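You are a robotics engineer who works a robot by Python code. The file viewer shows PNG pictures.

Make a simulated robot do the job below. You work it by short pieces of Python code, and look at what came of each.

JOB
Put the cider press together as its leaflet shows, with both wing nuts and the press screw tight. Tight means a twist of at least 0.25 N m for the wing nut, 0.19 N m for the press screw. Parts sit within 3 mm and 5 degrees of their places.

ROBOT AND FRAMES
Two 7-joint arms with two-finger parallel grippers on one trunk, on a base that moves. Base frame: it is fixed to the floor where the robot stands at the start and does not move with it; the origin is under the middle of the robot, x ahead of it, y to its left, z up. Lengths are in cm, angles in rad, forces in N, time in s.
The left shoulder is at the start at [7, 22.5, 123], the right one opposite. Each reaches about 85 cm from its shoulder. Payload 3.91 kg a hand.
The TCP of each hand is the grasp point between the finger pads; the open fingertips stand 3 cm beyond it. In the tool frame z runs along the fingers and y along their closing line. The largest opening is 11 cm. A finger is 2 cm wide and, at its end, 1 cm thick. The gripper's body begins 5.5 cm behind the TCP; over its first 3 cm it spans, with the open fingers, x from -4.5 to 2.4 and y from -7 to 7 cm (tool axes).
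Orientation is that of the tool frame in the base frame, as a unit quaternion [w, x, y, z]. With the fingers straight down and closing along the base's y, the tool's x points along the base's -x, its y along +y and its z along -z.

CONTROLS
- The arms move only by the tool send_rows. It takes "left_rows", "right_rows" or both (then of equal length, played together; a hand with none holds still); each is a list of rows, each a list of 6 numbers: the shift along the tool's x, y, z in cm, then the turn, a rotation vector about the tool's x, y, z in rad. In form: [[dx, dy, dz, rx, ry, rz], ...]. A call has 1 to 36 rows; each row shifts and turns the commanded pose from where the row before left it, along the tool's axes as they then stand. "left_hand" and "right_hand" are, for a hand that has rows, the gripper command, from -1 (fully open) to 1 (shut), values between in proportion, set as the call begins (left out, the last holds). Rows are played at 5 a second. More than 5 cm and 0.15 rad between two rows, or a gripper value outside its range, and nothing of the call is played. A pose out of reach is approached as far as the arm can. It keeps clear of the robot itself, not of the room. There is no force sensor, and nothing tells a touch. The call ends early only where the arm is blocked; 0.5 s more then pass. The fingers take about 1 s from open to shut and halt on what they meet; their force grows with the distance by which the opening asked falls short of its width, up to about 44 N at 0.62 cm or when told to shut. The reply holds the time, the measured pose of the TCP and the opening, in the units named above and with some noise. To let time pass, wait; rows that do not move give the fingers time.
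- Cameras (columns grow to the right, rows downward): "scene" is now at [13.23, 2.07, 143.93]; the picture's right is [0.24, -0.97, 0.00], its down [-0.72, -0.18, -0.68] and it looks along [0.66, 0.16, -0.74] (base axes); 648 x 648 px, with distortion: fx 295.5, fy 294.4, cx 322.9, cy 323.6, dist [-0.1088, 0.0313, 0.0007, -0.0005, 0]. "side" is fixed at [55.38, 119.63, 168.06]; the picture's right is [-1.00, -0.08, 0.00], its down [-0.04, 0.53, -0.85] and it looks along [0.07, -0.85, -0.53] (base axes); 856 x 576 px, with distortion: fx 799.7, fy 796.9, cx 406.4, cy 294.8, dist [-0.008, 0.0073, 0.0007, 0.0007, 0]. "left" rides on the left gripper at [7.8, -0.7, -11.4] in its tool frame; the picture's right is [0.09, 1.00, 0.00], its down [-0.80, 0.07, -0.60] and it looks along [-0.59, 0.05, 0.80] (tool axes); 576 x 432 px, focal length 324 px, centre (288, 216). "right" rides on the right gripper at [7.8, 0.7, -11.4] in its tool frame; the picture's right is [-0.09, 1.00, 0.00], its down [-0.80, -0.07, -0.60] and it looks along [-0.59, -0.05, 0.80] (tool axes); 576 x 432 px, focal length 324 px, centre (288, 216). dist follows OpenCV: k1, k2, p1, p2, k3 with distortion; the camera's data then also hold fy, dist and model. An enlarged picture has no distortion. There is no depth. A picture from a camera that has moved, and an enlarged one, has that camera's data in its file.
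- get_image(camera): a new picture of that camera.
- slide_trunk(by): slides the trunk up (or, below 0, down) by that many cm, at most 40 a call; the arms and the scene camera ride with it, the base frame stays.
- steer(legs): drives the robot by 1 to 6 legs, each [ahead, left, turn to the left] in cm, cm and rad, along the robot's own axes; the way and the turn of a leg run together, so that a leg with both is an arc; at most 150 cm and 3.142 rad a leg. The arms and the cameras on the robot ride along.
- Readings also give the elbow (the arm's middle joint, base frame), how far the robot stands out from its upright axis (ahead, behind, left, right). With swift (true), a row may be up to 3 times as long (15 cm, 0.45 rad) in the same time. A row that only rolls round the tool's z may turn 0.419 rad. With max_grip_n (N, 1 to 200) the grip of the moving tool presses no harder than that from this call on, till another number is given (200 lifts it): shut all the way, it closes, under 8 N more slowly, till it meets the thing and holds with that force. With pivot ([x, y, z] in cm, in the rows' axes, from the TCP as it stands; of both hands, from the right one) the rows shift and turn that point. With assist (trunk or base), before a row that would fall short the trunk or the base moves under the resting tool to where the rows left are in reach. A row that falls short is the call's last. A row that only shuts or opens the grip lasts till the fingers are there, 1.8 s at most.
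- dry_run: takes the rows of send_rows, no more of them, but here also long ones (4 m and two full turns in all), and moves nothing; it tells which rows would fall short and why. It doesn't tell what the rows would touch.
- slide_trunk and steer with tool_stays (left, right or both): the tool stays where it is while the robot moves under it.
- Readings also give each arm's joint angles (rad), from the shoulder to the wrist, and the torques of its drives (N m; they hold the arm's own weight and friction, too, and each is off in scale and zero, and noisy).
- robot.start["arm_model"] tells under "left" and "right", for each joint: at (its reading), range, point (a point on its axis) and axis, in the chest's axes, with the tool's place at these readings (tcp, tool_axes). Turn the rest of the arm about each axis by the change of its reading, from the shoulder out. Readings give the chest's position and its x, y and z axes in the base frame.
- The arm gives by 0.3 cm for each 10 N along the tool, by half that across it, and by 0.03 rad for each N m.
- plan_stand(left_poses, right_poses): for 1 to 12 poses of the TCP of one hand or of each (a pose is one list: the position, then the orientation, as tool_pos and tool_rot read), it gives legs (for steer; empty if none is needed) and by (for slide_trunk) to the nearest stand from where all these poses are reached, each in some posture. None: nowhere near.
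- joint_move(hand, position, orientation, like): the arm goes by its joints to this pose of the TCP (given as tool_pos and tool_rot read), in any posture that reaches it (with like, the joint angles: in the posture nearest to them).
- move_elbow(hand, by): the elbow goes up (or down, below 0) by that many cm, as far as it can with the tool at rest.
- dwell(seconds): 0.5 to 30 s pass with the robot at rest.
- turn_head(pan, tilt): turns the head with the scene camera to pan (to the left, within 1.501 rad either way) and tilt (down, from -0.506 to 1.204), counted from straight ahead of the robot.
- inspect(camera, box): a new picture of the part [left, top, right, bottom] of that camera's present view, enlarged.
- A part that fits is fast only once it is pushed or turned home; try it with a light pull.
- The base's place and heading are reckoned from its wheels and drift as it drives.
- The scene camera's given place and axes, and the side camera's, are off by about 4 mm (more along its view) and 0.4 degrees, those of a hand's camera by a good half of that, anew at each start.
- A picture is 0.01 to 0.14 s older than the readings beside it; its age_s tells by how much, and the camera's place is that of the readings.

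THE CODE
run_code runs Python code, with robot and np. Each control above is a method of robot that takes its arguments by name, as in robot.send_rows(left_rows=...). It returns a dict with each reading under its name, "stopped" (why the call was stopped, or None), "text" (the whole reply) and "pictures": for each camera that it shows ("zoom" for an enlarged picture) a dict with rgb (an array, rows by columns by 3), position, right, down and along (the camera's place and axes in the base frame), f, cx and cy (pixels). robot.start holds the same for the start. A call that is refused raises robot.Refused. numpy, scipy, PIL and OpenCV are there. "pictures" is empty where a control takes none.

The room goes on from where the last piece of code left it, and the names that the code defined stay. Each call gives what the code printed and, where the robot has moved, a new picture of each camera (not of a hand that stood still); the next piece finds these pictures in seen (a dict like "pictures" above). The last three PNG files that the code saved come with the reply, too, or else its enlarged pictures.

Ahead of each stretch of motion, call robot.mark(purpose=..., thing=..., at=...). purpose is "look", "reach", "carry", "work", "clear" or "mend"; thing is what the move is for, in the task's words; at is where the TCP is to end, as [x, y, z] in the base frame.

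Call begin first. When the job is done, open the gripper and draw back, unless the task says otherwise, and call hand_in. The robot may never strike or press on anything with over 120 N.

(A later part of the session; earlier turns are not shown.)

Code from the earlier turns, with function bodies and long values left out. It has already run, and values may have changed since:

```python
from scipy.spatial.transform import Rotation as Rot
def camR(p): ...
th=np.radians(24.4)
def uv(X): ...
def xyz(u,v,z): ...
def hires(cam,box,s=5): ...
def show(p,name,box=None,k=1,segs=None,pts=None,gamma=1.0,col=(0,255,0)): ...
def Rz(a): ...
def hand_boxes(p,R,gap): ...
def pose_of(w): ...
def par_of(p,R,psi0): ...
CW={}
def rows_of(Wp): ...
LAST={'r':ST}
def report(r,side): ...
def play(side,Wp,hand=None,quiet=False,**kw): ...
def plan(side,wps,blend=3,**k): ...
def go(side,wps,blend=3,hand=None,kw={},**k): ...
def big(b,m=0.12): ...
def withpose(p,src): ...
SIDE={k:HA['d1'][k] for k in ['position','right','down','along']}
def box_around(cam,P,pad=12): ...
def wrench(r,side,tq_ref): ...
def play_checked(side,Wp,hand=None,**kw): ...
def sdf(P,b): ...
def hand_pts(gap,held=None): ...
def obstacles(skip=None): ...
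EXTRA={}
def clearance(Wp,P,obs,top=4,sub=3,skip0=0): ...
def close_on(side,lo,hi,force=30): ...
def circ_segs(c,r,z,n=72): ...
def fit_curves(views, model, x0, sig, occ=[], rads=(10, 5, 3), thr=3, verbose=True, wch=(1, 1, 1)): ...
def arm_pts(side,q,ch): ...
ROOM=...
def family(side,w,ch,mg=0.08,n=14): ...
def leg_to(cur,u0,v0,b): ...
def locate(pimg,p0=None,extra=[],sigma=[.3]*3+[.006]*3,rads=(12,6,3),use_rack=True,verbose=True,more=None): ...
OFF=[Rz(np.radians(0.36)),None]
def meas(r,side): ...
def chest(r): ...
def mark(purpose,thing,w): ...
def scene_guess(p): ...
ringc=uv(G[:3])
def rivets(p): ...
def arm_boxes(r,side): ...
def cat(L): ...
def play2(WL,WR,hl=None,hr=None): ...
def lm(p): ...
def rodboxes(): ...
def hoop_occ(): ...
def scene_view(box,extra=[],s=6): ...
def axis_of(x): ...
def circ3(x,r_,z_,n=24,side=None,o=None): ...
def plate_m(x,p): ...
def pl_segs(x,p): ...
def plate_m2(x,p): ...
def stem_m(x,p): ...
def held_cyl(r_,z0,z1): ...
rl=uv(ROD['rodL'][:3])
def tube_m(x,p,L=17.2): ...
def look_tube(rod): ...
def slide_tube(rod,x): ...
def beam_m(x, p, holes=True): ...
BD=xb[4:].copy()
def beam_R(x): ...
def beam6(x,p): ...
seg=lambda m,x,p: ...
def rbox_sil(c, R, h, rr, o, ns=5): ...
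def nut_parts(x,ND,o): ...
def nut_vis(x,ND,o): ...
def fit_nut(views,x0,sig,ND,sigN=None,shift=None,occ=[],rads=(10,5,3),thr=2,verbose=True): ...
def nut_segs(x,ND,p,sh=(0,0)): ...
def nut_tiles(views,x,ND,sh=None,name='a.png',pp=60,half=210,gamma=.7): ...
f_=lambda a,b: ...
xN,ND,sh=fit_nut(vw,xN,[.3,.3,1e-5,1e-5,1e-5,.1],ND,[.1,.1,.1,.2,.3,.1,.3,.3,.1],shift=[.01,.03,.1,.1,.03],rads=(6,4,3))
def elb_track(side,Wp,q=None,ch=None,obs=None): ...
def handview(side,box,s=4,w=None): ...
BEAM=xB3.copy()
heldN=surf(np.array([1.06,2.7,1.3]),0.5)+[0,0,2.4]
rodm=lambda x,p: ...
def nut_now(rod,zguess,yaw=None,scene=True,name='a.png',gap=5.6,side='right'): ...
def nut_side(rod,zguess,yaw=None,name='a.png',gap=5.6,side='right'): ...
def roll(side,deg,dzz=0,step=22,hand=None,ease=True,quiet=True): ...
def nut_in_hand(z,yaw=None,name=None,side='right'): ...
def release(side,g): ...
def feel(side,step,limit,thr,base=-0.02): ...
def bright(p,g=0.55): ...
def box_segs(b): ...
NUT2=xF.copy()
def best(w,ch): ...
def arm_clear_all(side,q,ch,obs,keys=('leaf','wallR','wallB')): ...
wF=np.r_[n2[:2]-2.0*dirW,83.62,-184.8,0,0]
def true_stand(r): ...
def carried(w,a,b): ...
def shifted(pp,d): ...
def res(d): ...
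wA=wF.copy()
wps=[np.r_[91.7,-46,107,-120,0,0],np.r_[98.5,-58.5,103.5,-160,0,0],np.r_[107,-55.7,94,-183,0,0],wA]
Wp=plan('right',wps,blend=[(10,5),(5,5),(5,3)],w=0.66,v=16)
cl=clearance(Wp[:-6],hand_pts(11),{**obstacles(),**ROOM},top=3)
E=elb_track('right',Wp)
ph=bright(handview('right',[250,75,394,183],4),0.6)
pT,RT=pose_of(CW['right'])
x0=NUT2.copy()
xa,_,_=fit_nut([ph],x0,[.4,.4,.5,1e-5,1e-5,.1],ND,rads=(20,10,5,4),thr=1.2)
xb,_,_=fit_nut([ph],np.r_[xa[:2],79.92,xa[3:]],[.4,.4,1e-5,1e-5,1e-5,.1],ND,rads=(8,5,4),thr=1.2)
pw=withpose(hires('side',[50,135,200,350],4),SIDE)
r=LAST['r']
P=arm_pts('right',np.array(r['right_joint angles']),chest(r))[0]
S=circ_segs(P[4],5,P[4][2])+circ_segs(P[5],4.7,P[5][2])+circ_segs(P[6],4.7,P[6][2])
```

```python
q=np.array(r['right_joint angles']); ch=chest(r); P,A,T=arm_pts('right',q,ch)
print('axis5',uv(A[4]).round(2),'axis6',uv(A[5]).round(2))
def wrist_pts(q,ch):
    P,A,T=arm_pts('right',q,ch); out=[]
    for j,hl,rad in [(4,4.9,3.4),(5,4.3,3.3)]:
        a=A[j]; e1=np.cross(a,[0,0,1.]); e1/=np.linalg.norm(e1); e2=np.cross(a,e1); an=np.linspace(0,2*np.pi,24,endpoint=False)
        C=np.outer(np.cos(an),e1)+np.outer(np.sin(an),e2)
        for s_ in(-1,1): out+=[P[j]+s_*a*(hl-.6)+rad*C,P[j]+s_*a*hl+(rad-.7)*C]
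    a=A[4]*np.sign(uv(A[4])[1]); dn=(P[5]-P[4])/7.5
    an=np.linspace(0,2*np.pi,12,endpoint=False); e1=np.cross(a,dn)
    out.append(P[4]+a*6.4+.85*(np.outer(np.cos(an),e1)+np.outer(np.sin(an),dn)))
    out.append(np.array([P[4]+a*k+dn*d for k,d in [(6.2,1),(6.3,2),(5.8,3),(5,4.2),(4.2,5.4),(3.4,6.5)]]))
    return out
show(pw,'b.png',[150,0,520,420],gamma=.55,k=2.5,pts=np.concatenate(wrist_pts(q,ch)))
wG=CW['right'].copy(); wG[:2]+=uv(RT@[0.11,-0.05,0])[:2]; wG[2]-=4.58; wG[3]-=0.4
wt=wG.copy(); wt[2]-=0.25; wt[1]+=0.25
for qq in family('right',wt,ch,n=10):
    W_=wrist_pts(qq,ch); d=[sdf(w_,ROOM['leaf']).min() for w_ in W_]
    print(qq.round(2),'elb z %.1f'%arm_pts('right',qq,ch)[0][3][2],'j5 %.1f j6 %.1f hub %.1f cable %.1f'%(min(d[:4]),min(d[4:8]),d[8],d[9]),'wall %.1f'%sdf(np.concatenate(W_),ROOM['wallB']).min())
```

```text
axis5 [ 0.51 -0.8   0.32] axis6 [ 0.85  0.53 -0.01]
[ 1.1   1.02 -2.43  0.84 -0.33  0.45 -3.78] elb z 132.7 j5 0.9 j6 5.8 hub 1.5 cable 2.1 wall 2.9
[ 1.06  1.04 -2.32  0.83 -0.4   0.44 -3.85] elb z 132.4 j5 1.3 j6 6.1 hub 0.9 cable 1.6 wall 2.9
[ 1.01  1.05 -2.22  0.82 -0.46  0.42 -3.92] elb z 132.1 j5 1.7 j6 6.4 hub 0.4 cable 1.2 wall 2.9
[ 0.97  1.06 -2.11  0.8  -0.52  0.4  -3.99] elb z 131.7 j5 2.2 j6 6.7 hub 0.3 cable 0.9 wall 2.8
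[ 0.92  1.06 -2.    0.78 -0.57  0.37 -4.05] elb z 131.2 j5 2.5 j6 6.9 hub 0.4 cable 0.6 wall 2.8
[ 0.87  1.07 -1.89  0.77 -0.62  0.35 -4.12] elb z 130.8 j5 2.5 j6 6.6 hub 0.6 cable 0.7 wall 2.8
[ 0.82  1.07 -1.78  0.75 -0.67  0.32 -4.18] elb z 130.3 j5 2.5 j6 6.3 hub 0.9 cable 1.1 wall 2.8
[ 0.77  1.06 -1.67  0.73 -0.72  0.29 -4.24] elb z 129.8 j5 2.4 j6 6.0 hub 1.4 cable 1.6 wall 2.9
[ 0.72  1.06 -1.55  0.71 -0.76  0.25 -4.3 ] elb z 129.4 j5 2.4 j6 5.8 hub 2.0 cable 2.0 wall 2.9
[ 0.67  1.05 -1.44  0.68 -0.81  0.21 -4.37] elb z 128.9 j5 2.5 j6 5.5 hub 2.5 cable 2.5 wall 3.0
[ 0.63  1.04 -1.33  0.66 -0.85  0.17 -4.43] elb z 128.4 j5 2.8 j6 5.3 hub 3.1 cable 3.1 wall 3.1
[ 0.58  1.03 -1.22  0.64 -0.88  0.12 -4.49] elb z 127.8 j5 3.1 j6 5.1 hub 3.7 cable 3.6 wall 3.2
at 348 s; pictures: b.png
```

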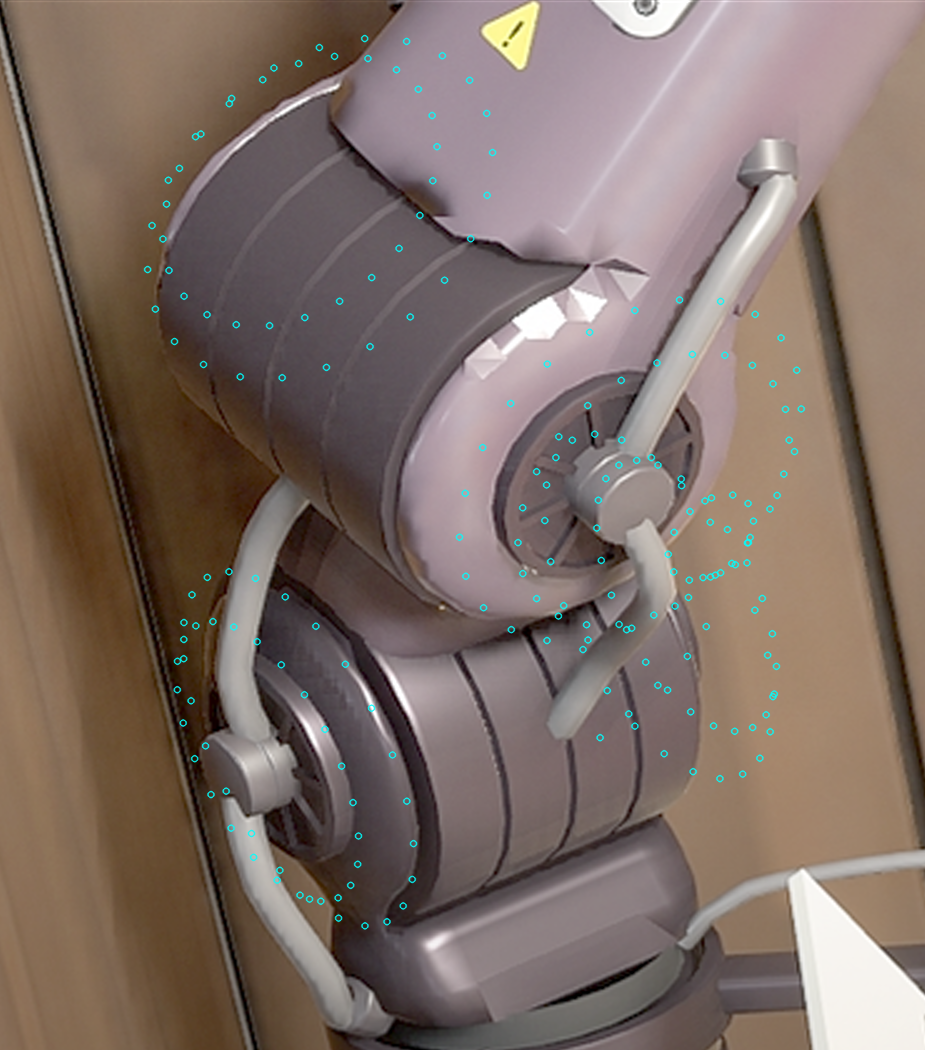

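```python
def wrist_pts(q,ch,hl5=4.1,hb=5.1,sh=np.zeros(3)):
    P,A,T=arm_pts('right',q,ch); P=P+sh; out=[]
    for j,hl,rad in [(4,hl5,3.4),(5,3.6,3.3)]:
        a=A[j]; e1=np.cross(a,[0,0,1.]); e1/=np.linalg.norm(e1); e2=np.cross(a,e1); an=np.linspace(0,2*np.pi,24,endpoint=False)
        C=np.outer(np.cos(an),e1)+np.outer(np.sin(an),e2)
        for s_ in(-1,1): out+=[P[j]+s_*a*(hl-.9)+rad*C,P[j]+s_*a*hl+(rad-1.2)*C]
    a=A[4]*np.sign(uv(A[4])[1]); dn=(P[5]-P[4])/7.5
    an=np.linspace(0,2*np.pi,12,endpoint=False); e1=np.cross(a,dn)
    out.append(P[4]+a*hb+.85*(np.outer(np.cos(an),e1)+np.outer(np.sin(an),dn)))
    out.append(np.array([P[4]+a*(k+hb-6.4)+dn*d for k,d in [(6.2,1),(6.3,2),(5.8,3),(5,4.2),(4.2,5.4),(3.4,6.5)]]))
    return out
sh_=xyz(0.5,0,-0.2)
show(pw,'b.png',[150,0,520,420],gamma=.55,k=2.5,pts=np.concatenate(wrist_pts(q,ch,sh=sh_)))
for qq in family('right',wt,ch,n=10):
    W_=wrist_pts(qq,ch,sh=sh_); d=[sdf(w_,ROOM['leaf']).min() for w_ in W_]
    print(qq.round(2),'elb z %.1f'%arm_pts('right',qq,ch)[0][3][2],'j5 %.1f j6 %.1f hub %.1f cable %.1f'%(min(d[:4]),min(d[4:8]),d[8],d[9]),'wall %.1f'%sdf(np.concatenate(W_),ROOM['wallB']).min())
```

```text
[ 1.1   1.02 -2.43  0.84 -0.33  0.45 -3.78] elb z 132.7 j5 2.0 j6 6.1 hub 1.7 cable 2.7 wall 3.1
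[ 1.06  1.04 -2.32  0.83 -0.4   0.44 -3.85] elb z 132.4 j5 2.2 j6 6.3 hub 1.5 cable 2.3 wall 3.1
[ 1.01  1.05 -2.22  0.82 -0.46  0.42 -3.92] elb z 132.1 j5 2.6 j6 6.6 hub 1.5 cable 2.1 wall 3.1
[ 0.97  1.06 -2.11  0.8  -0.52  0.4  -3.99] elb z 131.7 j5 3.0 j6 6.8 hub 1.6 cable 2.0 wall 3.2
[ 0.92  1.06 -2.    0.78 -0.57  0.37 -4.05] elb z 131.2 j5 3.2 j6 6.7 hub 1.8 cable 2.0 wall 3.2
[ 0.87  1.07 -1.89  0.77 -0.62  0.35 -4.12] elb z 130.8 j5 3.2 j6 6.4 hub 2.0 cable 2.2 wall 3.2
[ 0.82  1.07 -1.78  0.75 -0.67  0.32 -4.18] elb z 130.3 j5 3.2 j6 6.3 hub 2.2 cable 2.6 wall 3.2
[ 0.77  1.06 -1.67  0.73 -0.72  0.29 -4.24] elb z 129.8 j5 3.2 j6 6.1 hub 2.6 cable 2.9 wall 3.2
[ 0.72  1.06 -1.55  0.71 -0.76  0.25 -4.3 ] elb z 129.4 j5 3.4 j6 5.9 hub 3.0 cable 3.3 wall 3.2
[ 0.67  1.05 -1.44  0.68 -0.81  0.21 -4.37] elb z 128.9 j5 3.6 j6 5.8 hub 3.5 cable 3.7 wall 3.3
[ 0.63  1.04 -1.33  0.66 -0.85  0.17 -4.43] elb z 128.4 j5 3.9 j6 5.7 hub 4.0 cable 4.1 wall 3.4
[ 0.58  1.03 -1.22  0.64 -0.88  0.12 -4.49] elb z 127.8 j5 4.2 j6 5.6 hub 4.5 cable 4.6 wall 3.5
at 348 s; pictures: b.png
```

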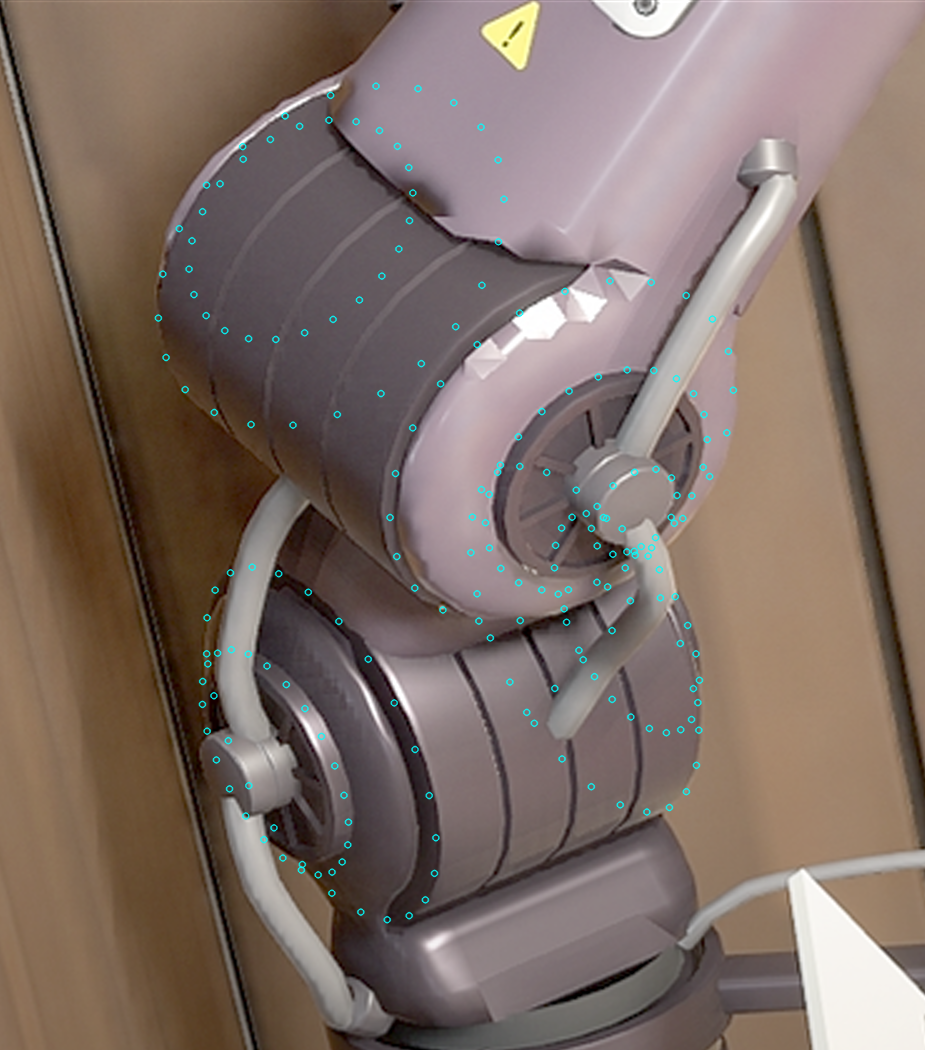

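```python
mark('reach','wing nut',wG)
r=go('right',[wG],v=5)
ph=bright(handview('right',[250,100,410,220],3),0.6); pT,RT=pose_of(CW['right'])
xa2,_,_=fit_nut([ph],xa,[.4,.4,.5,1e-5,1e-5,.1],ND,rads=(12,6,4),thr=1.2,occ=hand_boxes(pT,RT,11.2)[:2])
print('in tool',RT.T@(xa2[:3]-pT),'yaw rel',np.degrees(xa2[5]-th)-90-CW['right'][3]-180)
show(ph,'a.png',segs=nut_segs(xa2,ND,ph),k=1.5)
```

```text
right t 349.5 stop None meas [ 107.673  -53.291   83.8   -184.906   -0.282    0.302] err [ 0.096  0.268 -0.12   0.294 -0.282  0.302] gap 10.99 q [ 0.96  1.07 -2.09  0.8  -0.52  0.4   2.28] elb [ 87. -51. 132.] chest z 141.76
nut n [84] med 0.43 sd [0.01  0.007 0.022 0.002] shifts [0. 0.]
in tool [0.079 1.991 3.747] yaw rel 0.06872227962259103
at 350 s; pictures: scene, right, side, a.png
```

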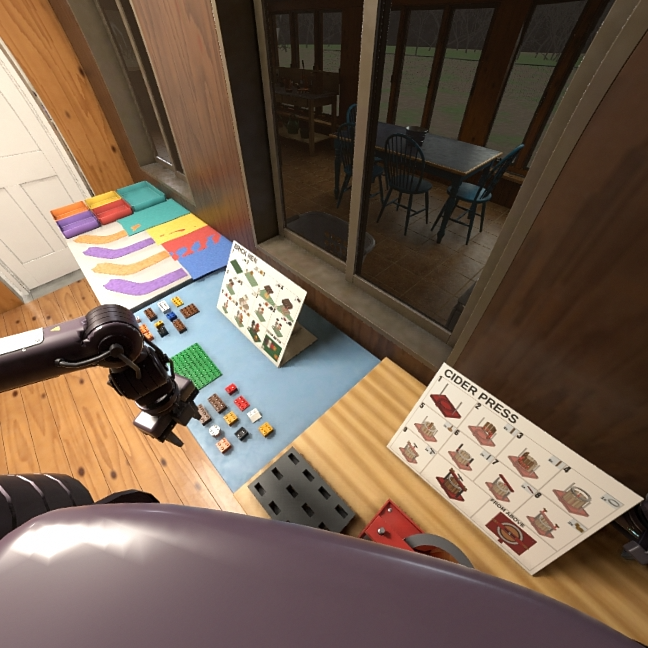

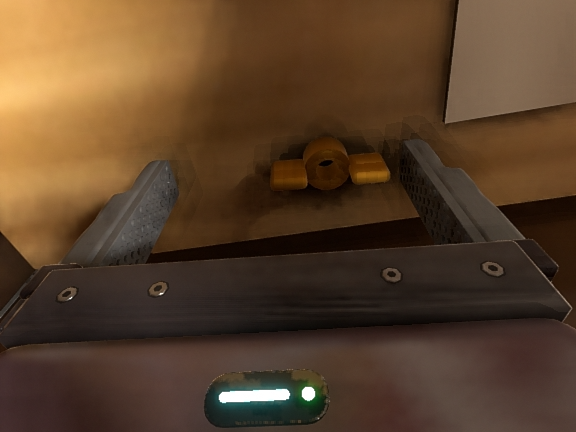

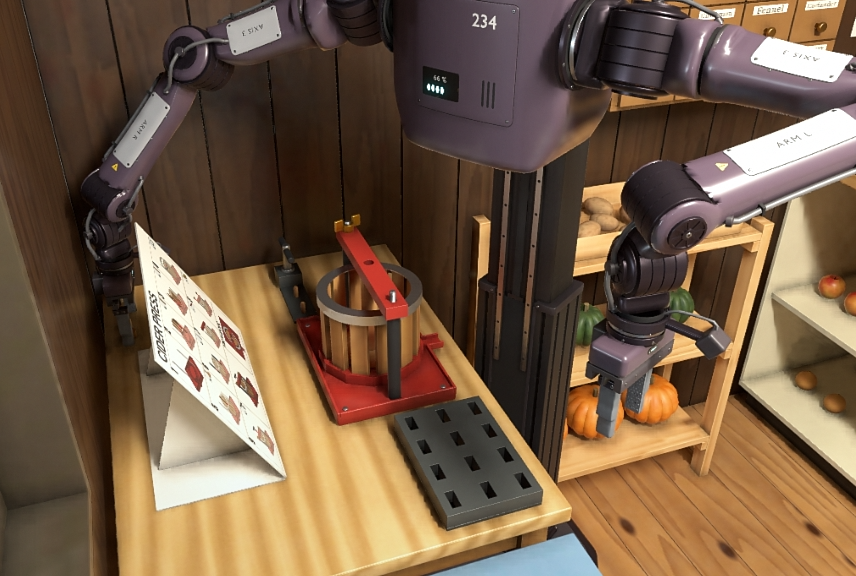

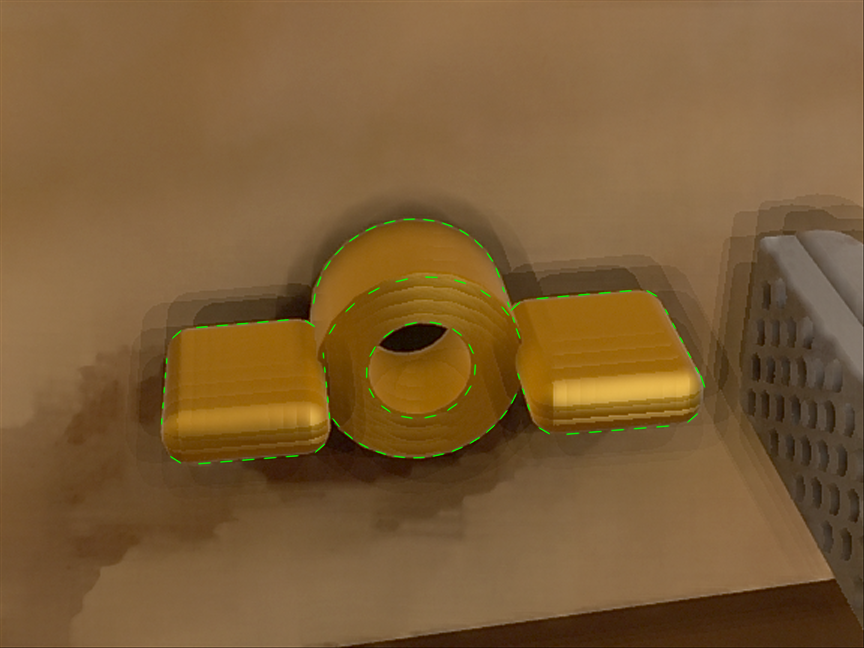

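```python
r=close_on('right',5.0,5.6,200); report(r,'right')
ph=bright(handview('right',[200,115,376,247],3),0.6); pT,RT=pose_of(CW['right'])
x0=np.r_[pT+RT@[0.05,0,3.75],0,0,xa2[5]]
x,_,_=fit_nut([ph],x0,[.4,.4,.5,.03,.03,.1],ND,rads=(16,8,4),thr=1.2,occ=hand_boxes(pT,RT,5.6)[:2])
print('in tool',RT.T@(x[:3]-pT),'tilt',np.degrees(x[3:5]),'yaw rel',np.degrees(x[5]-th)-90-CW['right'][3]-180)
show(ph,'a.png',segs=nut_segs(x,ND,ph),k=1.5)
```

```text
grip: gap 5.26 after 1.7 s
right t 351.2 stop None meas [ 107.695  -53.29    83.82  -184.792   -0.056    0.339] err [ 0.118  0.269 -0.1    0.408 -0.056  0.339] gap 5.26 q [ 0.98  1.06 -2.15  0.8  -0.49  0.42  2.31] elb [ 87. -50. 132.] chest z 141.99
nut n [75] med 0.55 sd [0.019 0.01  0.037 0.007 0.005 0.004] shifts [0. 0.]
in tool [ 0.127 -0.001  3.699] tilt [ 0.692 -1.151] yaw rel 0.12742104070287041
at 351 s; pictures: scene, right, side, a.png
```

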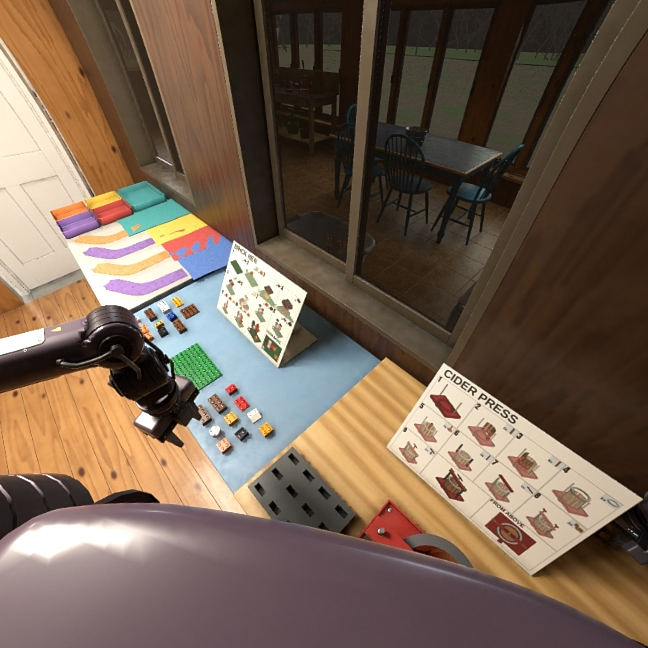

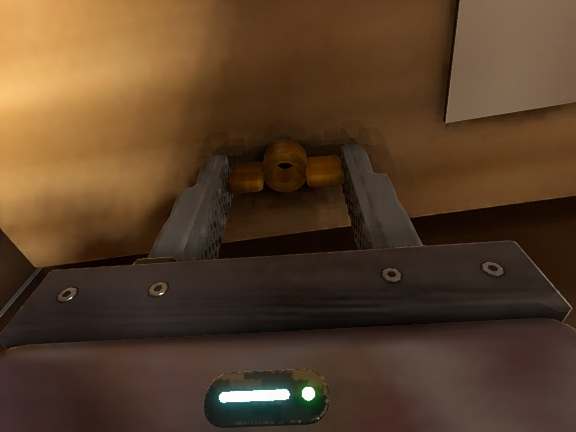

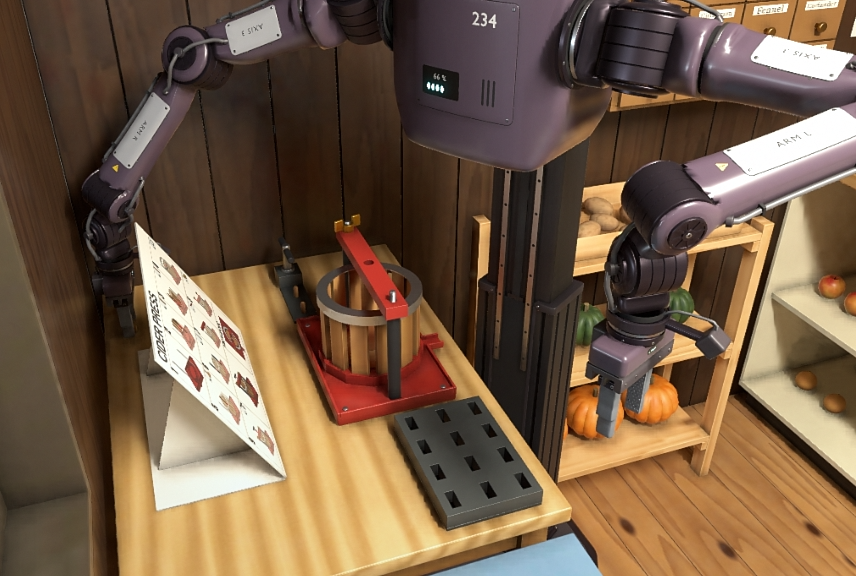

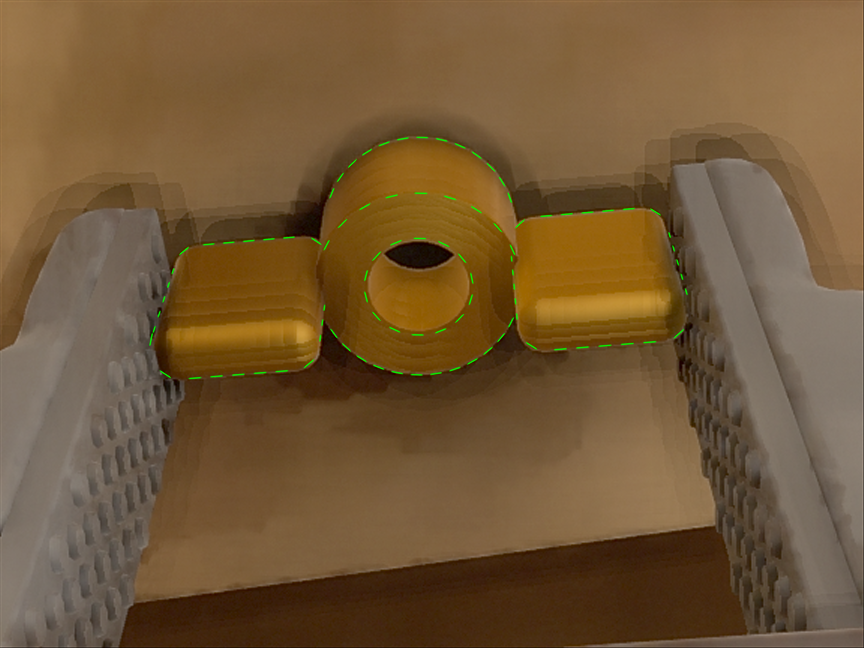

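```python
c0=CW['right']; FAR=true_stand(LAST['r']); print(uv(np.r_[FAR[:2],0]),np.degrees(FAR[2]-th))
wE=np.r_[86,-15,109.5,0,0,0]
wps=[np.r_[107.3,-55,92,-180,0,0],np.r_[98.5,-57.5,102,-140,0,0],np.r_[91.5,-45,106,-95,0,0],wE]
Wp=plan('right',wps,blend=[(4,5),(5,5),(5,10)],w=0.7,v=17)
cl=clearance(Wp,hand_pts(5.4,heldN),{**obstacles(),**ROOM},top=4); E=elb_track('right',Wp); print(len(Wp),E[:,7].round(1),E[:,-1].max(),E[:,12].min(),E[-1].round(2))
print(robot.dry_run(right_rows=rows_of(Wp))['text'])
tg=[*xyz(32.7,-12.5,0)[:2],th+np.radians(-2)]
print('after drive',carried(wE,FAR,tg))
```

```text
[ 45.448 -20.032   0.   ] 32.373026415867756
clear 28 rows [('table', (0.27, 0.0)), ('leaf', (2.33, 0.0)), ('wallB', (2.39, 0.0)), ('leafbase', (3.93, 0.0))]
29 [ 1.9  2.2  3.2  3.3  4.2  5.5  6.3  5.   3.8  3.   2.6  2.4  2.4  2.4  2.6  2.9  3.5  4.3  5.4  6.8  8.5 10.6 12.8 15.3 17.5 16.7 16.  15.6 15.5] 8.063349002388732e-05 -1.3630184001209207 [ 86.   -15.   109.5    0.    92.88 -42.03 142.01  15.52   1.6    0.85  -1.83   2.14  -1.36  -0.11   0.27   0.  ]
every row is in reach
after drive [ 69.012 -31.241 109.5   -34.373   0.      0.   ]
at 351 s; pictures: scene, side
```

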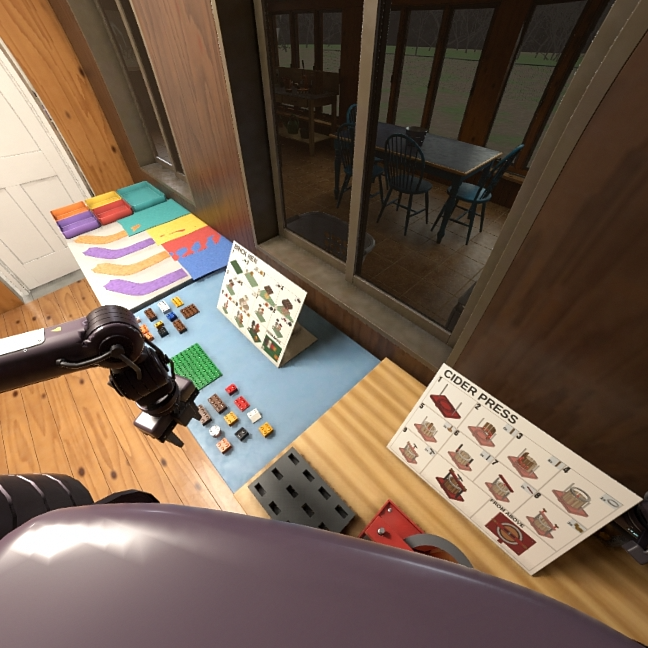

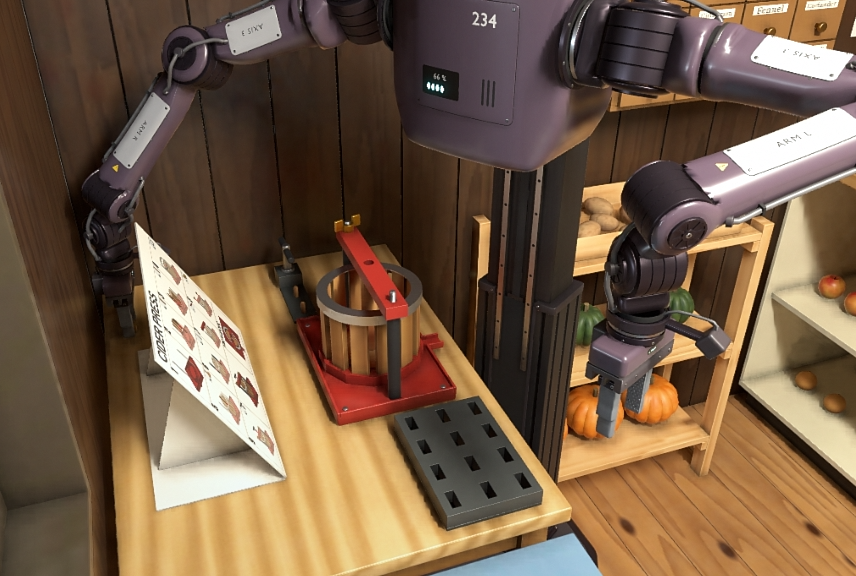

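```python
mark('carry','wing nut',wE)
r=play_checked('right',Wp)
assert r['stopped'] is None and r['right_finger_gap']>5
cur=true_stand(r); leg=leg_to(cur,32.5,-12.5,-2.5); print(leg)
CW0={k:v.copy() for k,v in CW.items()}
mark('carry','wing nut',carried(CW['right'],cur,tg))
r=robot.steer(legs=[leg]); LAST['r']=r; print(r['stopped'])
new=true_stand(r); print(uv(np.r_[new[:2],0]),np.degrees(new[2]-th))
for s in CW: CW[s]=carried(CW0[s],cur,new); report(r,s)
```

```text
right t 357.9 stop None meas [ 86.028 -14.951 109.48   -0.366  -0.043  -0.36 ] err [ 0.028  0.049 -0.02  -0.366 -0.043 -0.36 ] gap 5.26 q [ 1.73  0.83 -1.99  2.15 -1.26 -0.07  0.29] elb [ 92. -42. 145.] chest z 142.33
[-10.734360364190334, 10.78091525922696, -0.6086491310918496]
None
[ 32.334 -12.528   0.   ] -2.7492864256517104
right t 359.8 stop None meas [ 68.955 -31.749 109.51  -35.368  -0.024  -0.228] err [ 0.557 -0.007  0.01  -0.245 -0.024 -0.228] gap 5.26 q [ 1.73  0.83 -1.99  2.15 -1.26 -0.07  0.28] elb [ 58. -57. 145.] chest z 142.14
left t 359.8 stop None meas [ 62.95   20.828 106.98   80.099   0.18   -0.142] err [ 0.335 -0.213 -0.04   0.096  0.18  -0.142] gap 5.21 q [ 1.85  1.61 -2.2   2.28 -1.31 -0.24  0.52] elb [ 43.  40. 141.] chest z 142.14
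at 360 s; pictures: scene, right, left, side
```

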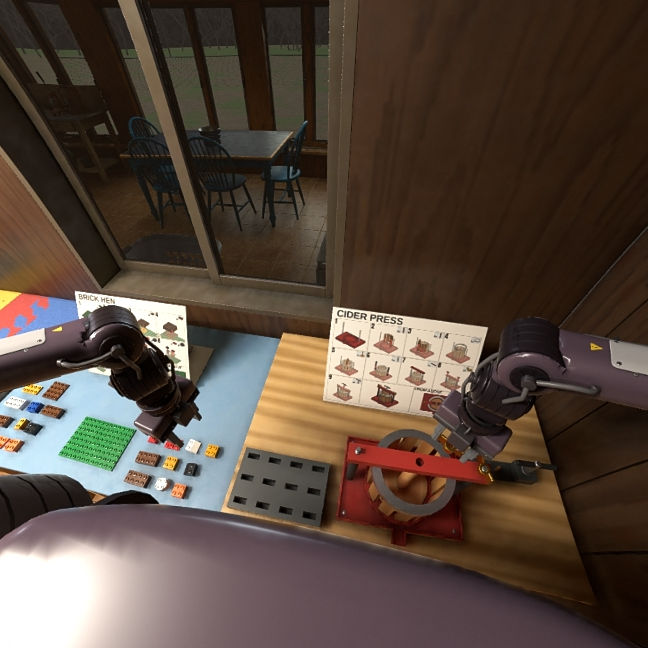

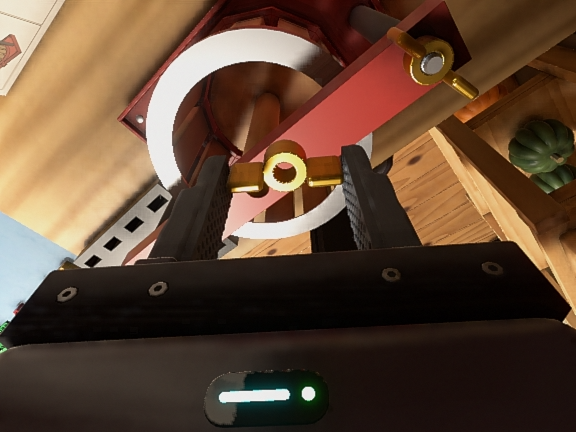

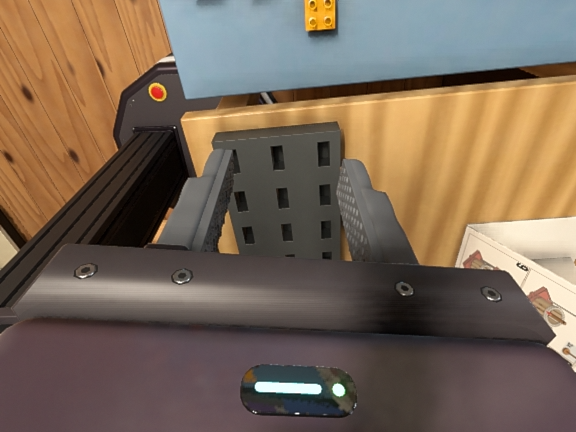

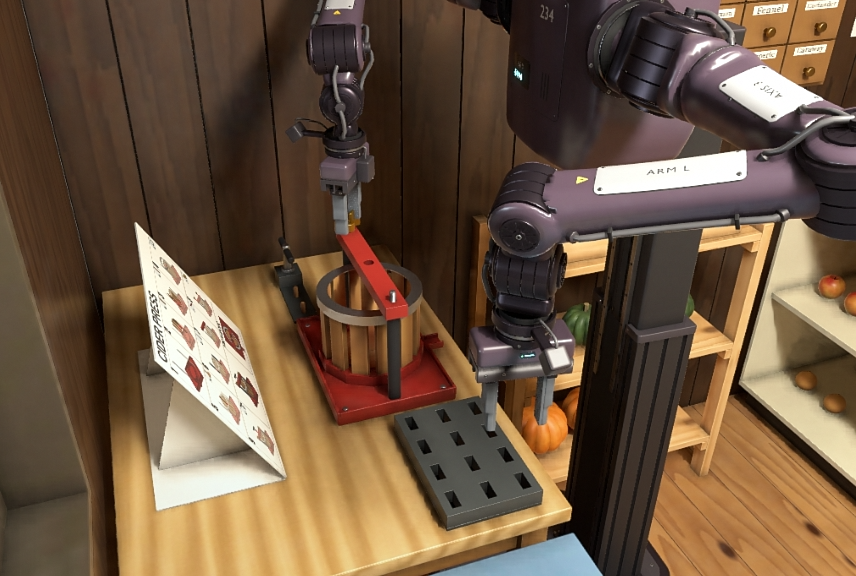

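```python
r=LAST['r']; p=hires('scene',[335,400,500,545],6); g=scene_guess(p)
ex=arm_boxes(r,'left')+arm_boxes(r,'right')+hoop_occ()+[big(EXTRA['beam']),big(EXTRA['nutR'])]
pl_=locate(p,g,extra=ex,sigma=[.7,.7,.15,.001,.001,.015],rads=(20,10,5,3),more=lm)
S=[]
for P,T in lm(pl_): S+=[(a-.1*t,a+.1*t) for a,t in zip(P,T)]
show(pl_,'a.png',segs=S)
dR=camR(pl_).T@camR(g); yaw=Rot.from_matrix(dR).as_rotvec()[2]+np.radians(0.03); D=Rz(yaw)
tgtp=pl_['position']-np.array([-0.14,0.17,0]); sh=np.r_[(tgtp-g['position'])[:2],0]; cg=np.r_[g['position'][:2],0]
OFF[1]=cg+sh+D@(OFF[1]-cg); OFF[0]=D@OFF[0]; print(np.degrees(yaw),uv(sh))
for s in CW:
    m=par_of(*meas(r,s),CW[s][3]); print(s,m); CW[s]=m
CW['right'][:2]-=[0.08,-0.03]; CW['right'][2]=109.5
pc=scene_view([335,400,500,545],extra=[big(EXTRA['beam'])])
st=true_stand(r); print(uv(np.r_[st[:2],0]),np.degrees(st[2]-th))
```

```text
locate n 389 med 0.23 d [-0.121  0.011  0.013] [-0.006 -0.013 -0.454] sd [0.037 0.039 0.025]
-0.42434670712916717 [-0.049 -0.153  0.   ]
right [ 68.752 -32.078 109.51  -35.792  -0.024  -0.228]
left [ 63.137  20.543 106.98   79.675   0.18   -0.142]
locate n 405 med 0.23 d [-0.129  0.156  0.013] [ 0.002 -0.005 -0.02 ] sd [0.036 0.036 0.022]
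[ 32.275 -12.586   0.   ] -3.1736331327808793
at 360 s; pictures: a.png
```

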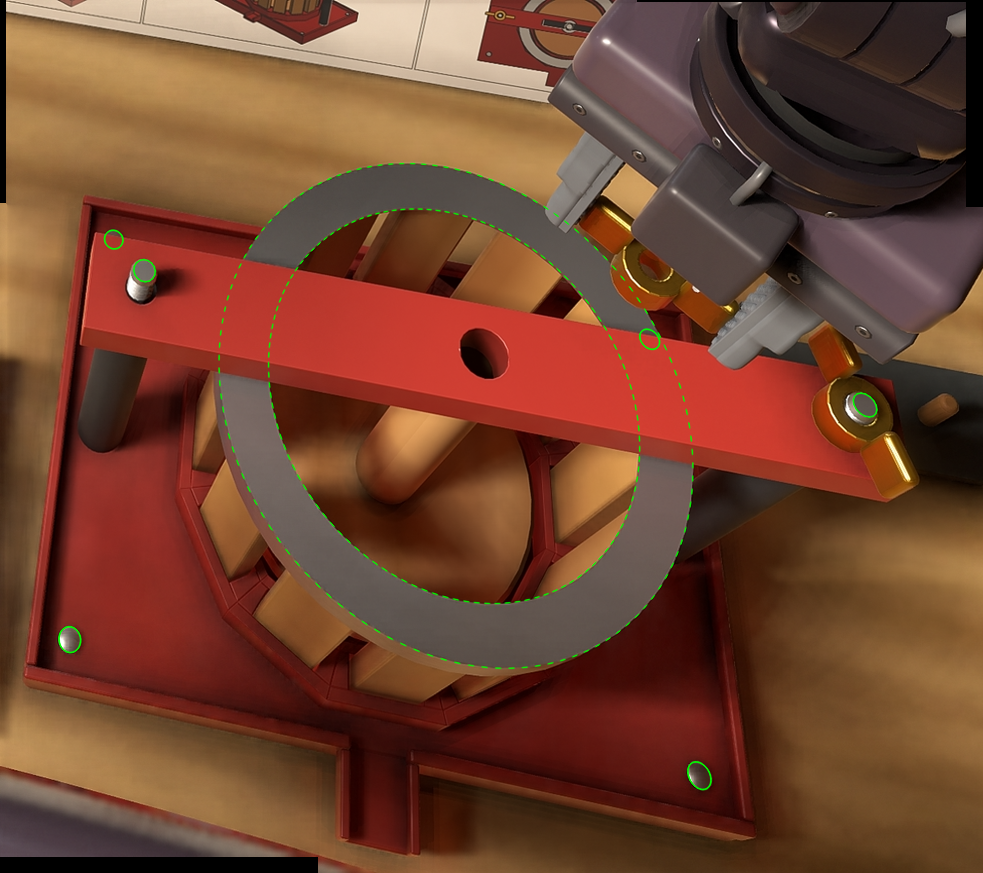

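```python
wH=np.r_[rl[0]-0.05,rl[1]-0.08,107.45,75,0,0]
Wp=plan('right',[np.r_[wH[:2],109.3,65,0,0],wH],blend=[(5,1.3)],w=0.72)
clearance(Wp,hand_pts(5.4,heldN),obstacles(),top=3)
mark('carry','wing nut',np.r_[wH[:2],105.3])
r=play_checked('right',Wp)
pT,RT=pose_of(CW['right'])
ph=handview('right',[200,90,376,222],3)
ps=withpose(hires('side',box_around('side',[xyz(*rl[:2],104)],30),6),SIDE)
pc=scene_view([325,390,480,535],extra=[big(EXTRA['beam'])])
x0=np.r_[pT+RT@[0.1,0,3.75],0,0,th+np.radians(CW['right'][3]+90)]
xh,_,_=fit_nut([ph],x0,[.3,.3,.5,.03,.03,.1],ND,rads=(16,8,4),occ=hand_boxes(pT,RT,5.6)[:2]); print('hand: in tool',RT.T@(xh[:3]-pT))
nut_tiles([ps,pc,ph],xh,ND)
```

```text
clear 17 rows [('rodL', (0.81, 17.0)), ('beam', (2.53, 17.0)), ('nutR', (4.12, 0.0))]
right t 363.7 stop None meas [ 66.594 -14.779 107.48   74.95    0.223   0.261] err [-0.042 -0.056  0.03  -0.05   0.223  0.261] gap 5.26 q [ 1.74  0.19 -2.02  1.98 -1.12 -0.   -1.18] elb [ 67. -41. 146.] chest z 142.12
locate n 275 med 0.2 d [-0.107  0.168 -0.001] [-0.007 -0.002 -0.011] sd [0.039 0.044 0.034]
nut n [73] med 0.38 sd [0.009 0.018 0.037 0.006 0.007 0.004] shifts [0. 0.]
hand: in tool [0.116 0.006 3.74 ]
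at 364 s; pictures: scene, right, side, a.png
```

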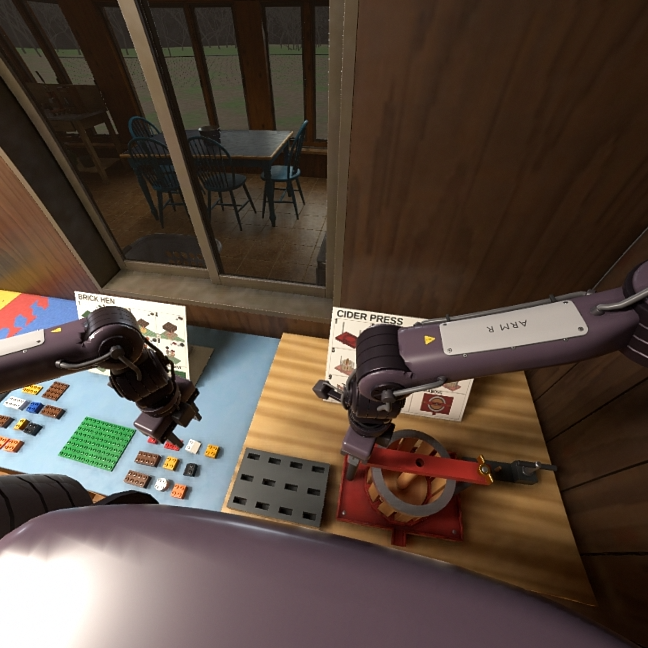

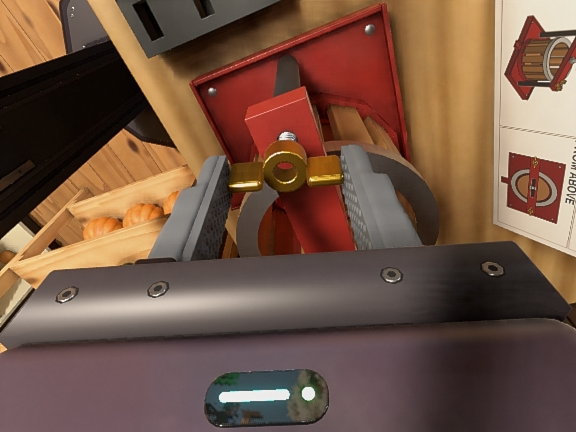

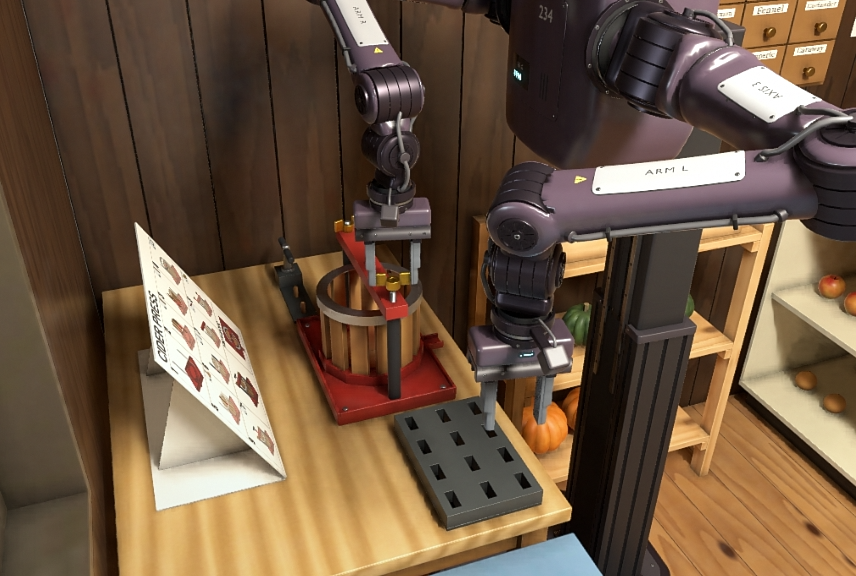

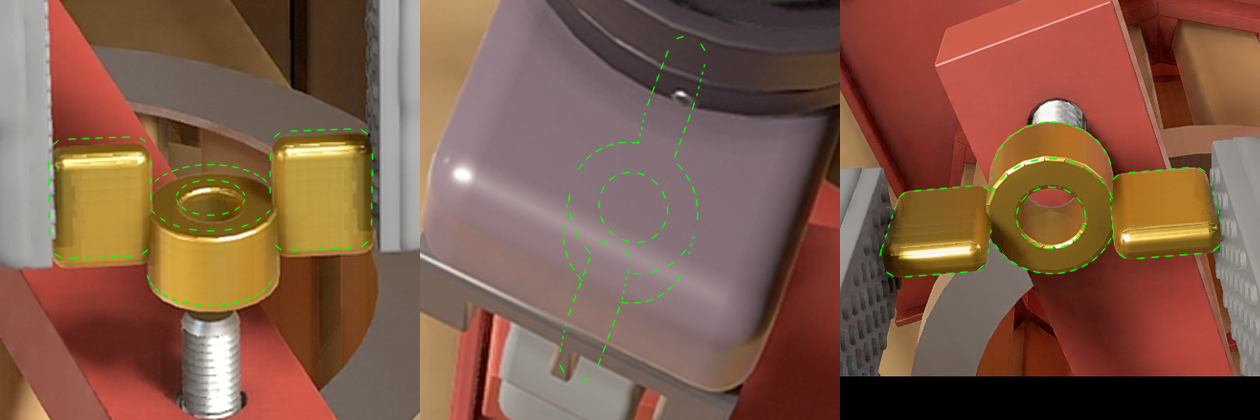

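```python
r=LAST['r']; psb=withpose(hires('side',[300,205,440,345],6),SIDE)
occ=arm_boxes(r,'right')+[big(EXTRA['nutR']),(xh[:3]+[0,0,1.3],beam_R(xh),np.array([2.8,1.2,1.5]))]
xB4=fit_curves([psb],beam6,BEAM,[.1,.01,.01,.001,.001,.01],occ=occ,rads=(5,3))
xB5=fit_curves([pl_],beam6,BEAM,[.1,.1,.001,.0001,.0001,.01],occ=[big(EXTRA['nutR'])],rads=(4,3))
for x_ in (BEAM,xB4,xB5): print(uv(x_[:3])[:2]-ringc[:2],np.degrees(x_[5]-th))
BEAM=xB5.copy()
def beam_lm(p):
    P,T=beam_m(np.r_[0,0,0,0,BD],p); R=beam_R(BEAM); return [(BEAM[:3]+P@R.T,T@R.T)]
def beam_end(p):
    R=beam_R(BEAM); t=np.linspace(-.9,.9,14); L=[(np.c_[t*BD[1],BD[0]+0*t,0*t],np.tile([1.,0,0],(14,1)))]
    for s_ in(-1,1): L.append((np.c_[s_*BD[1]+0*t,BD[0]-2.2+2.2*t,0*t],np.tile([0,1.,0],(14,1))))
    P,T=cat(L); return [(BEAM[:3]+P@R.T,T@R.T)]
phw=handview('right',[180,10,420,200],3)
ex=hand_boxes(pT,RT,5.6)+[occ[-1]]+hoop_occ()
phl=locate(phw,phw,extra=ex,sigma=[.2,.2,.2,.005,.005,.005],rads=(8,5,3),more=lambda p:rivets(p)+beam_end(p),use_rack=False)
S=[]
for P,T in rivets(phl)+beam_end(phl): S+=[(a-.06*t,a+.06*t) for a,t in zip(P,T)]
xs,_,sh=fit_nut([ps,phl],np.r_[xh[:2],xh[2]-.1,0,0,xh[5]],[.3,.3,.5,.03,.03,.1],ND,rads=(7,4,3),occ=hand_boxes(pT,RT,5.6)[:2])
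print('nut vs rod',uv(xs[:3])-rl[:3],'lean',np.degrees(uv(np.r_[xs[3:5],0])),'yaw',np.degrees(xs[5]-th)-90,'in commanded tool',RT.T@(xs[:3]-pT))
show(phl,'b.png',segs=S+nut_segs(xs,ND,phl),k=1.3); nut_tiles([ps],xs,ND,pp=80,half=300)
```

```text
curves n [100] med 0.19 sd [0.006 0.009 0.008 0.001 0.001 0.001]
curves n [103] med 0.14 sd [0.006 0.01  0.001 0.    0.    0.001]
[-0.056 -0.056] -0.07257822163122656
[-0.05  -0.061] -0.107166142198604
[-0.055 -0.051] -0.08370815419221958
locate n 75 med 0.24 d [-0.064 -0.025 -0.096] [0.291 0.256 0.127] sd [0.014 0.018 0.029]
nut n [66, 62] med 0.49 sd [0.007 0.008 0.009 0.005 0.005 0.004] shifts [0. 0. 0. 0.]
nut vs rod [-0.086  0.148  0.674] lean [0.263 1.055 0.   ] yaw 74.49167169056628 in commanded tool [ 0.211 -0.094  3.838]
at 364 s; pictures: b.png, a.png
```

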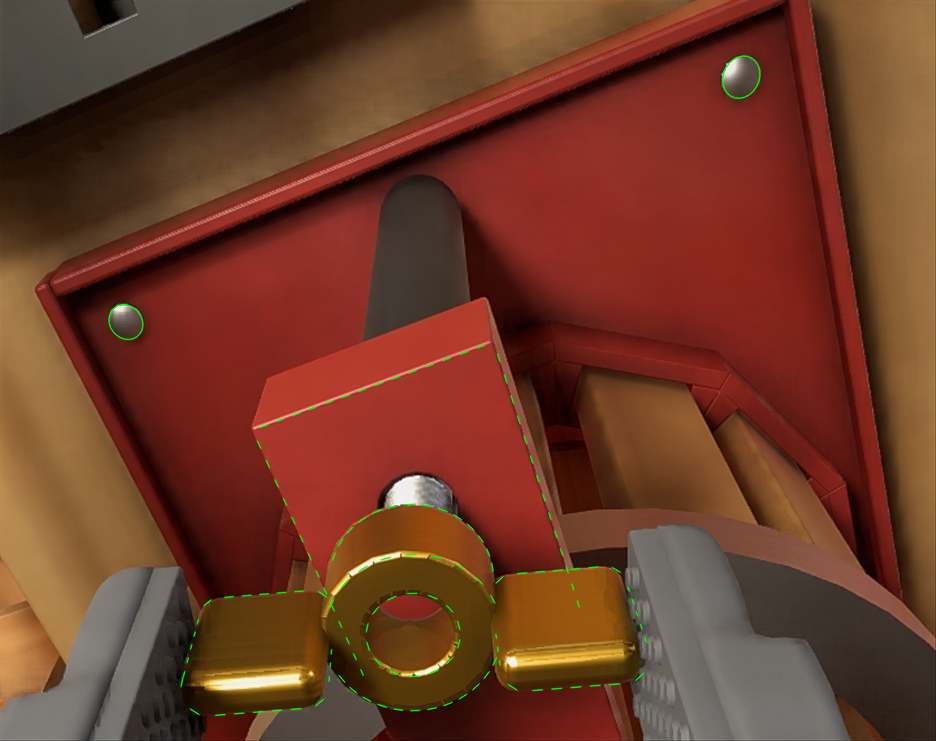

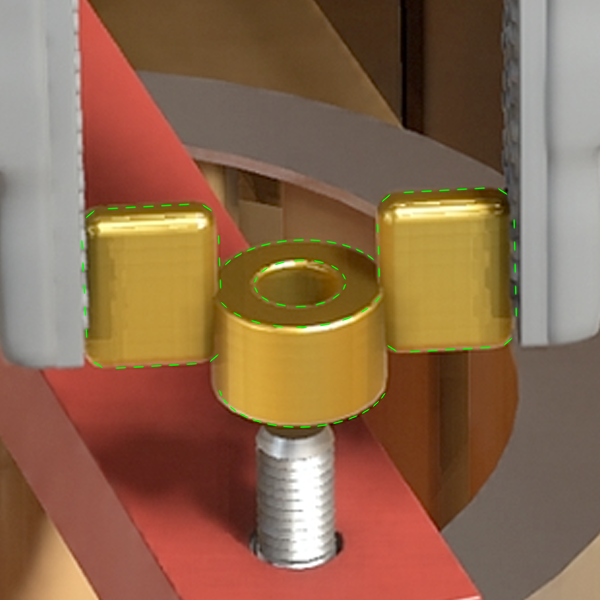

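```python
tq1=np.array(LAST['r']['right_joint torques'])
c0=CW['right'].copy(); e=uv(xs[:3])-rl[:3]
w1=c0.copy(); w1[:2]-=e[:2]; w1[2]-=0.3
w2=w1.copy(); w2[2]=c0[2]-(xs[2]-101.72)-0.26
mark('carry','wing nut',w2)
Wp=np.array([c0,(c0+w1)/2,w1]+[w1+(w2-w1)*t for t in (.15,.32,.5,.68,.82,.93,1)])
r=play('right',Wp); print(wrench(r,'right',tq1).round(2))
xs=nut_side(rl,101.72)
```

```text
right t 365.6 stop None meas [ 66.574 -14.923 105.66   74.95    0.149   0.174] err [-0.148 -0.052  0.362 -0.05   0.149  0.174] gap 5.26 q [ 1.7   0.17 -2.05  1.94 -1.1  -0.04 -1.2 ] elb [ 67. -41. 145.] chest z 142.13
[  1.34  -0.14 -10.35  -0.22   0.19   0.11]
nut z 101.692 yaw-90 75.0 hand psi 75.0 TCPcmd-nut 3.606 side shift 0.004
at 366 s; pictures: scene, right, side, a.png
```

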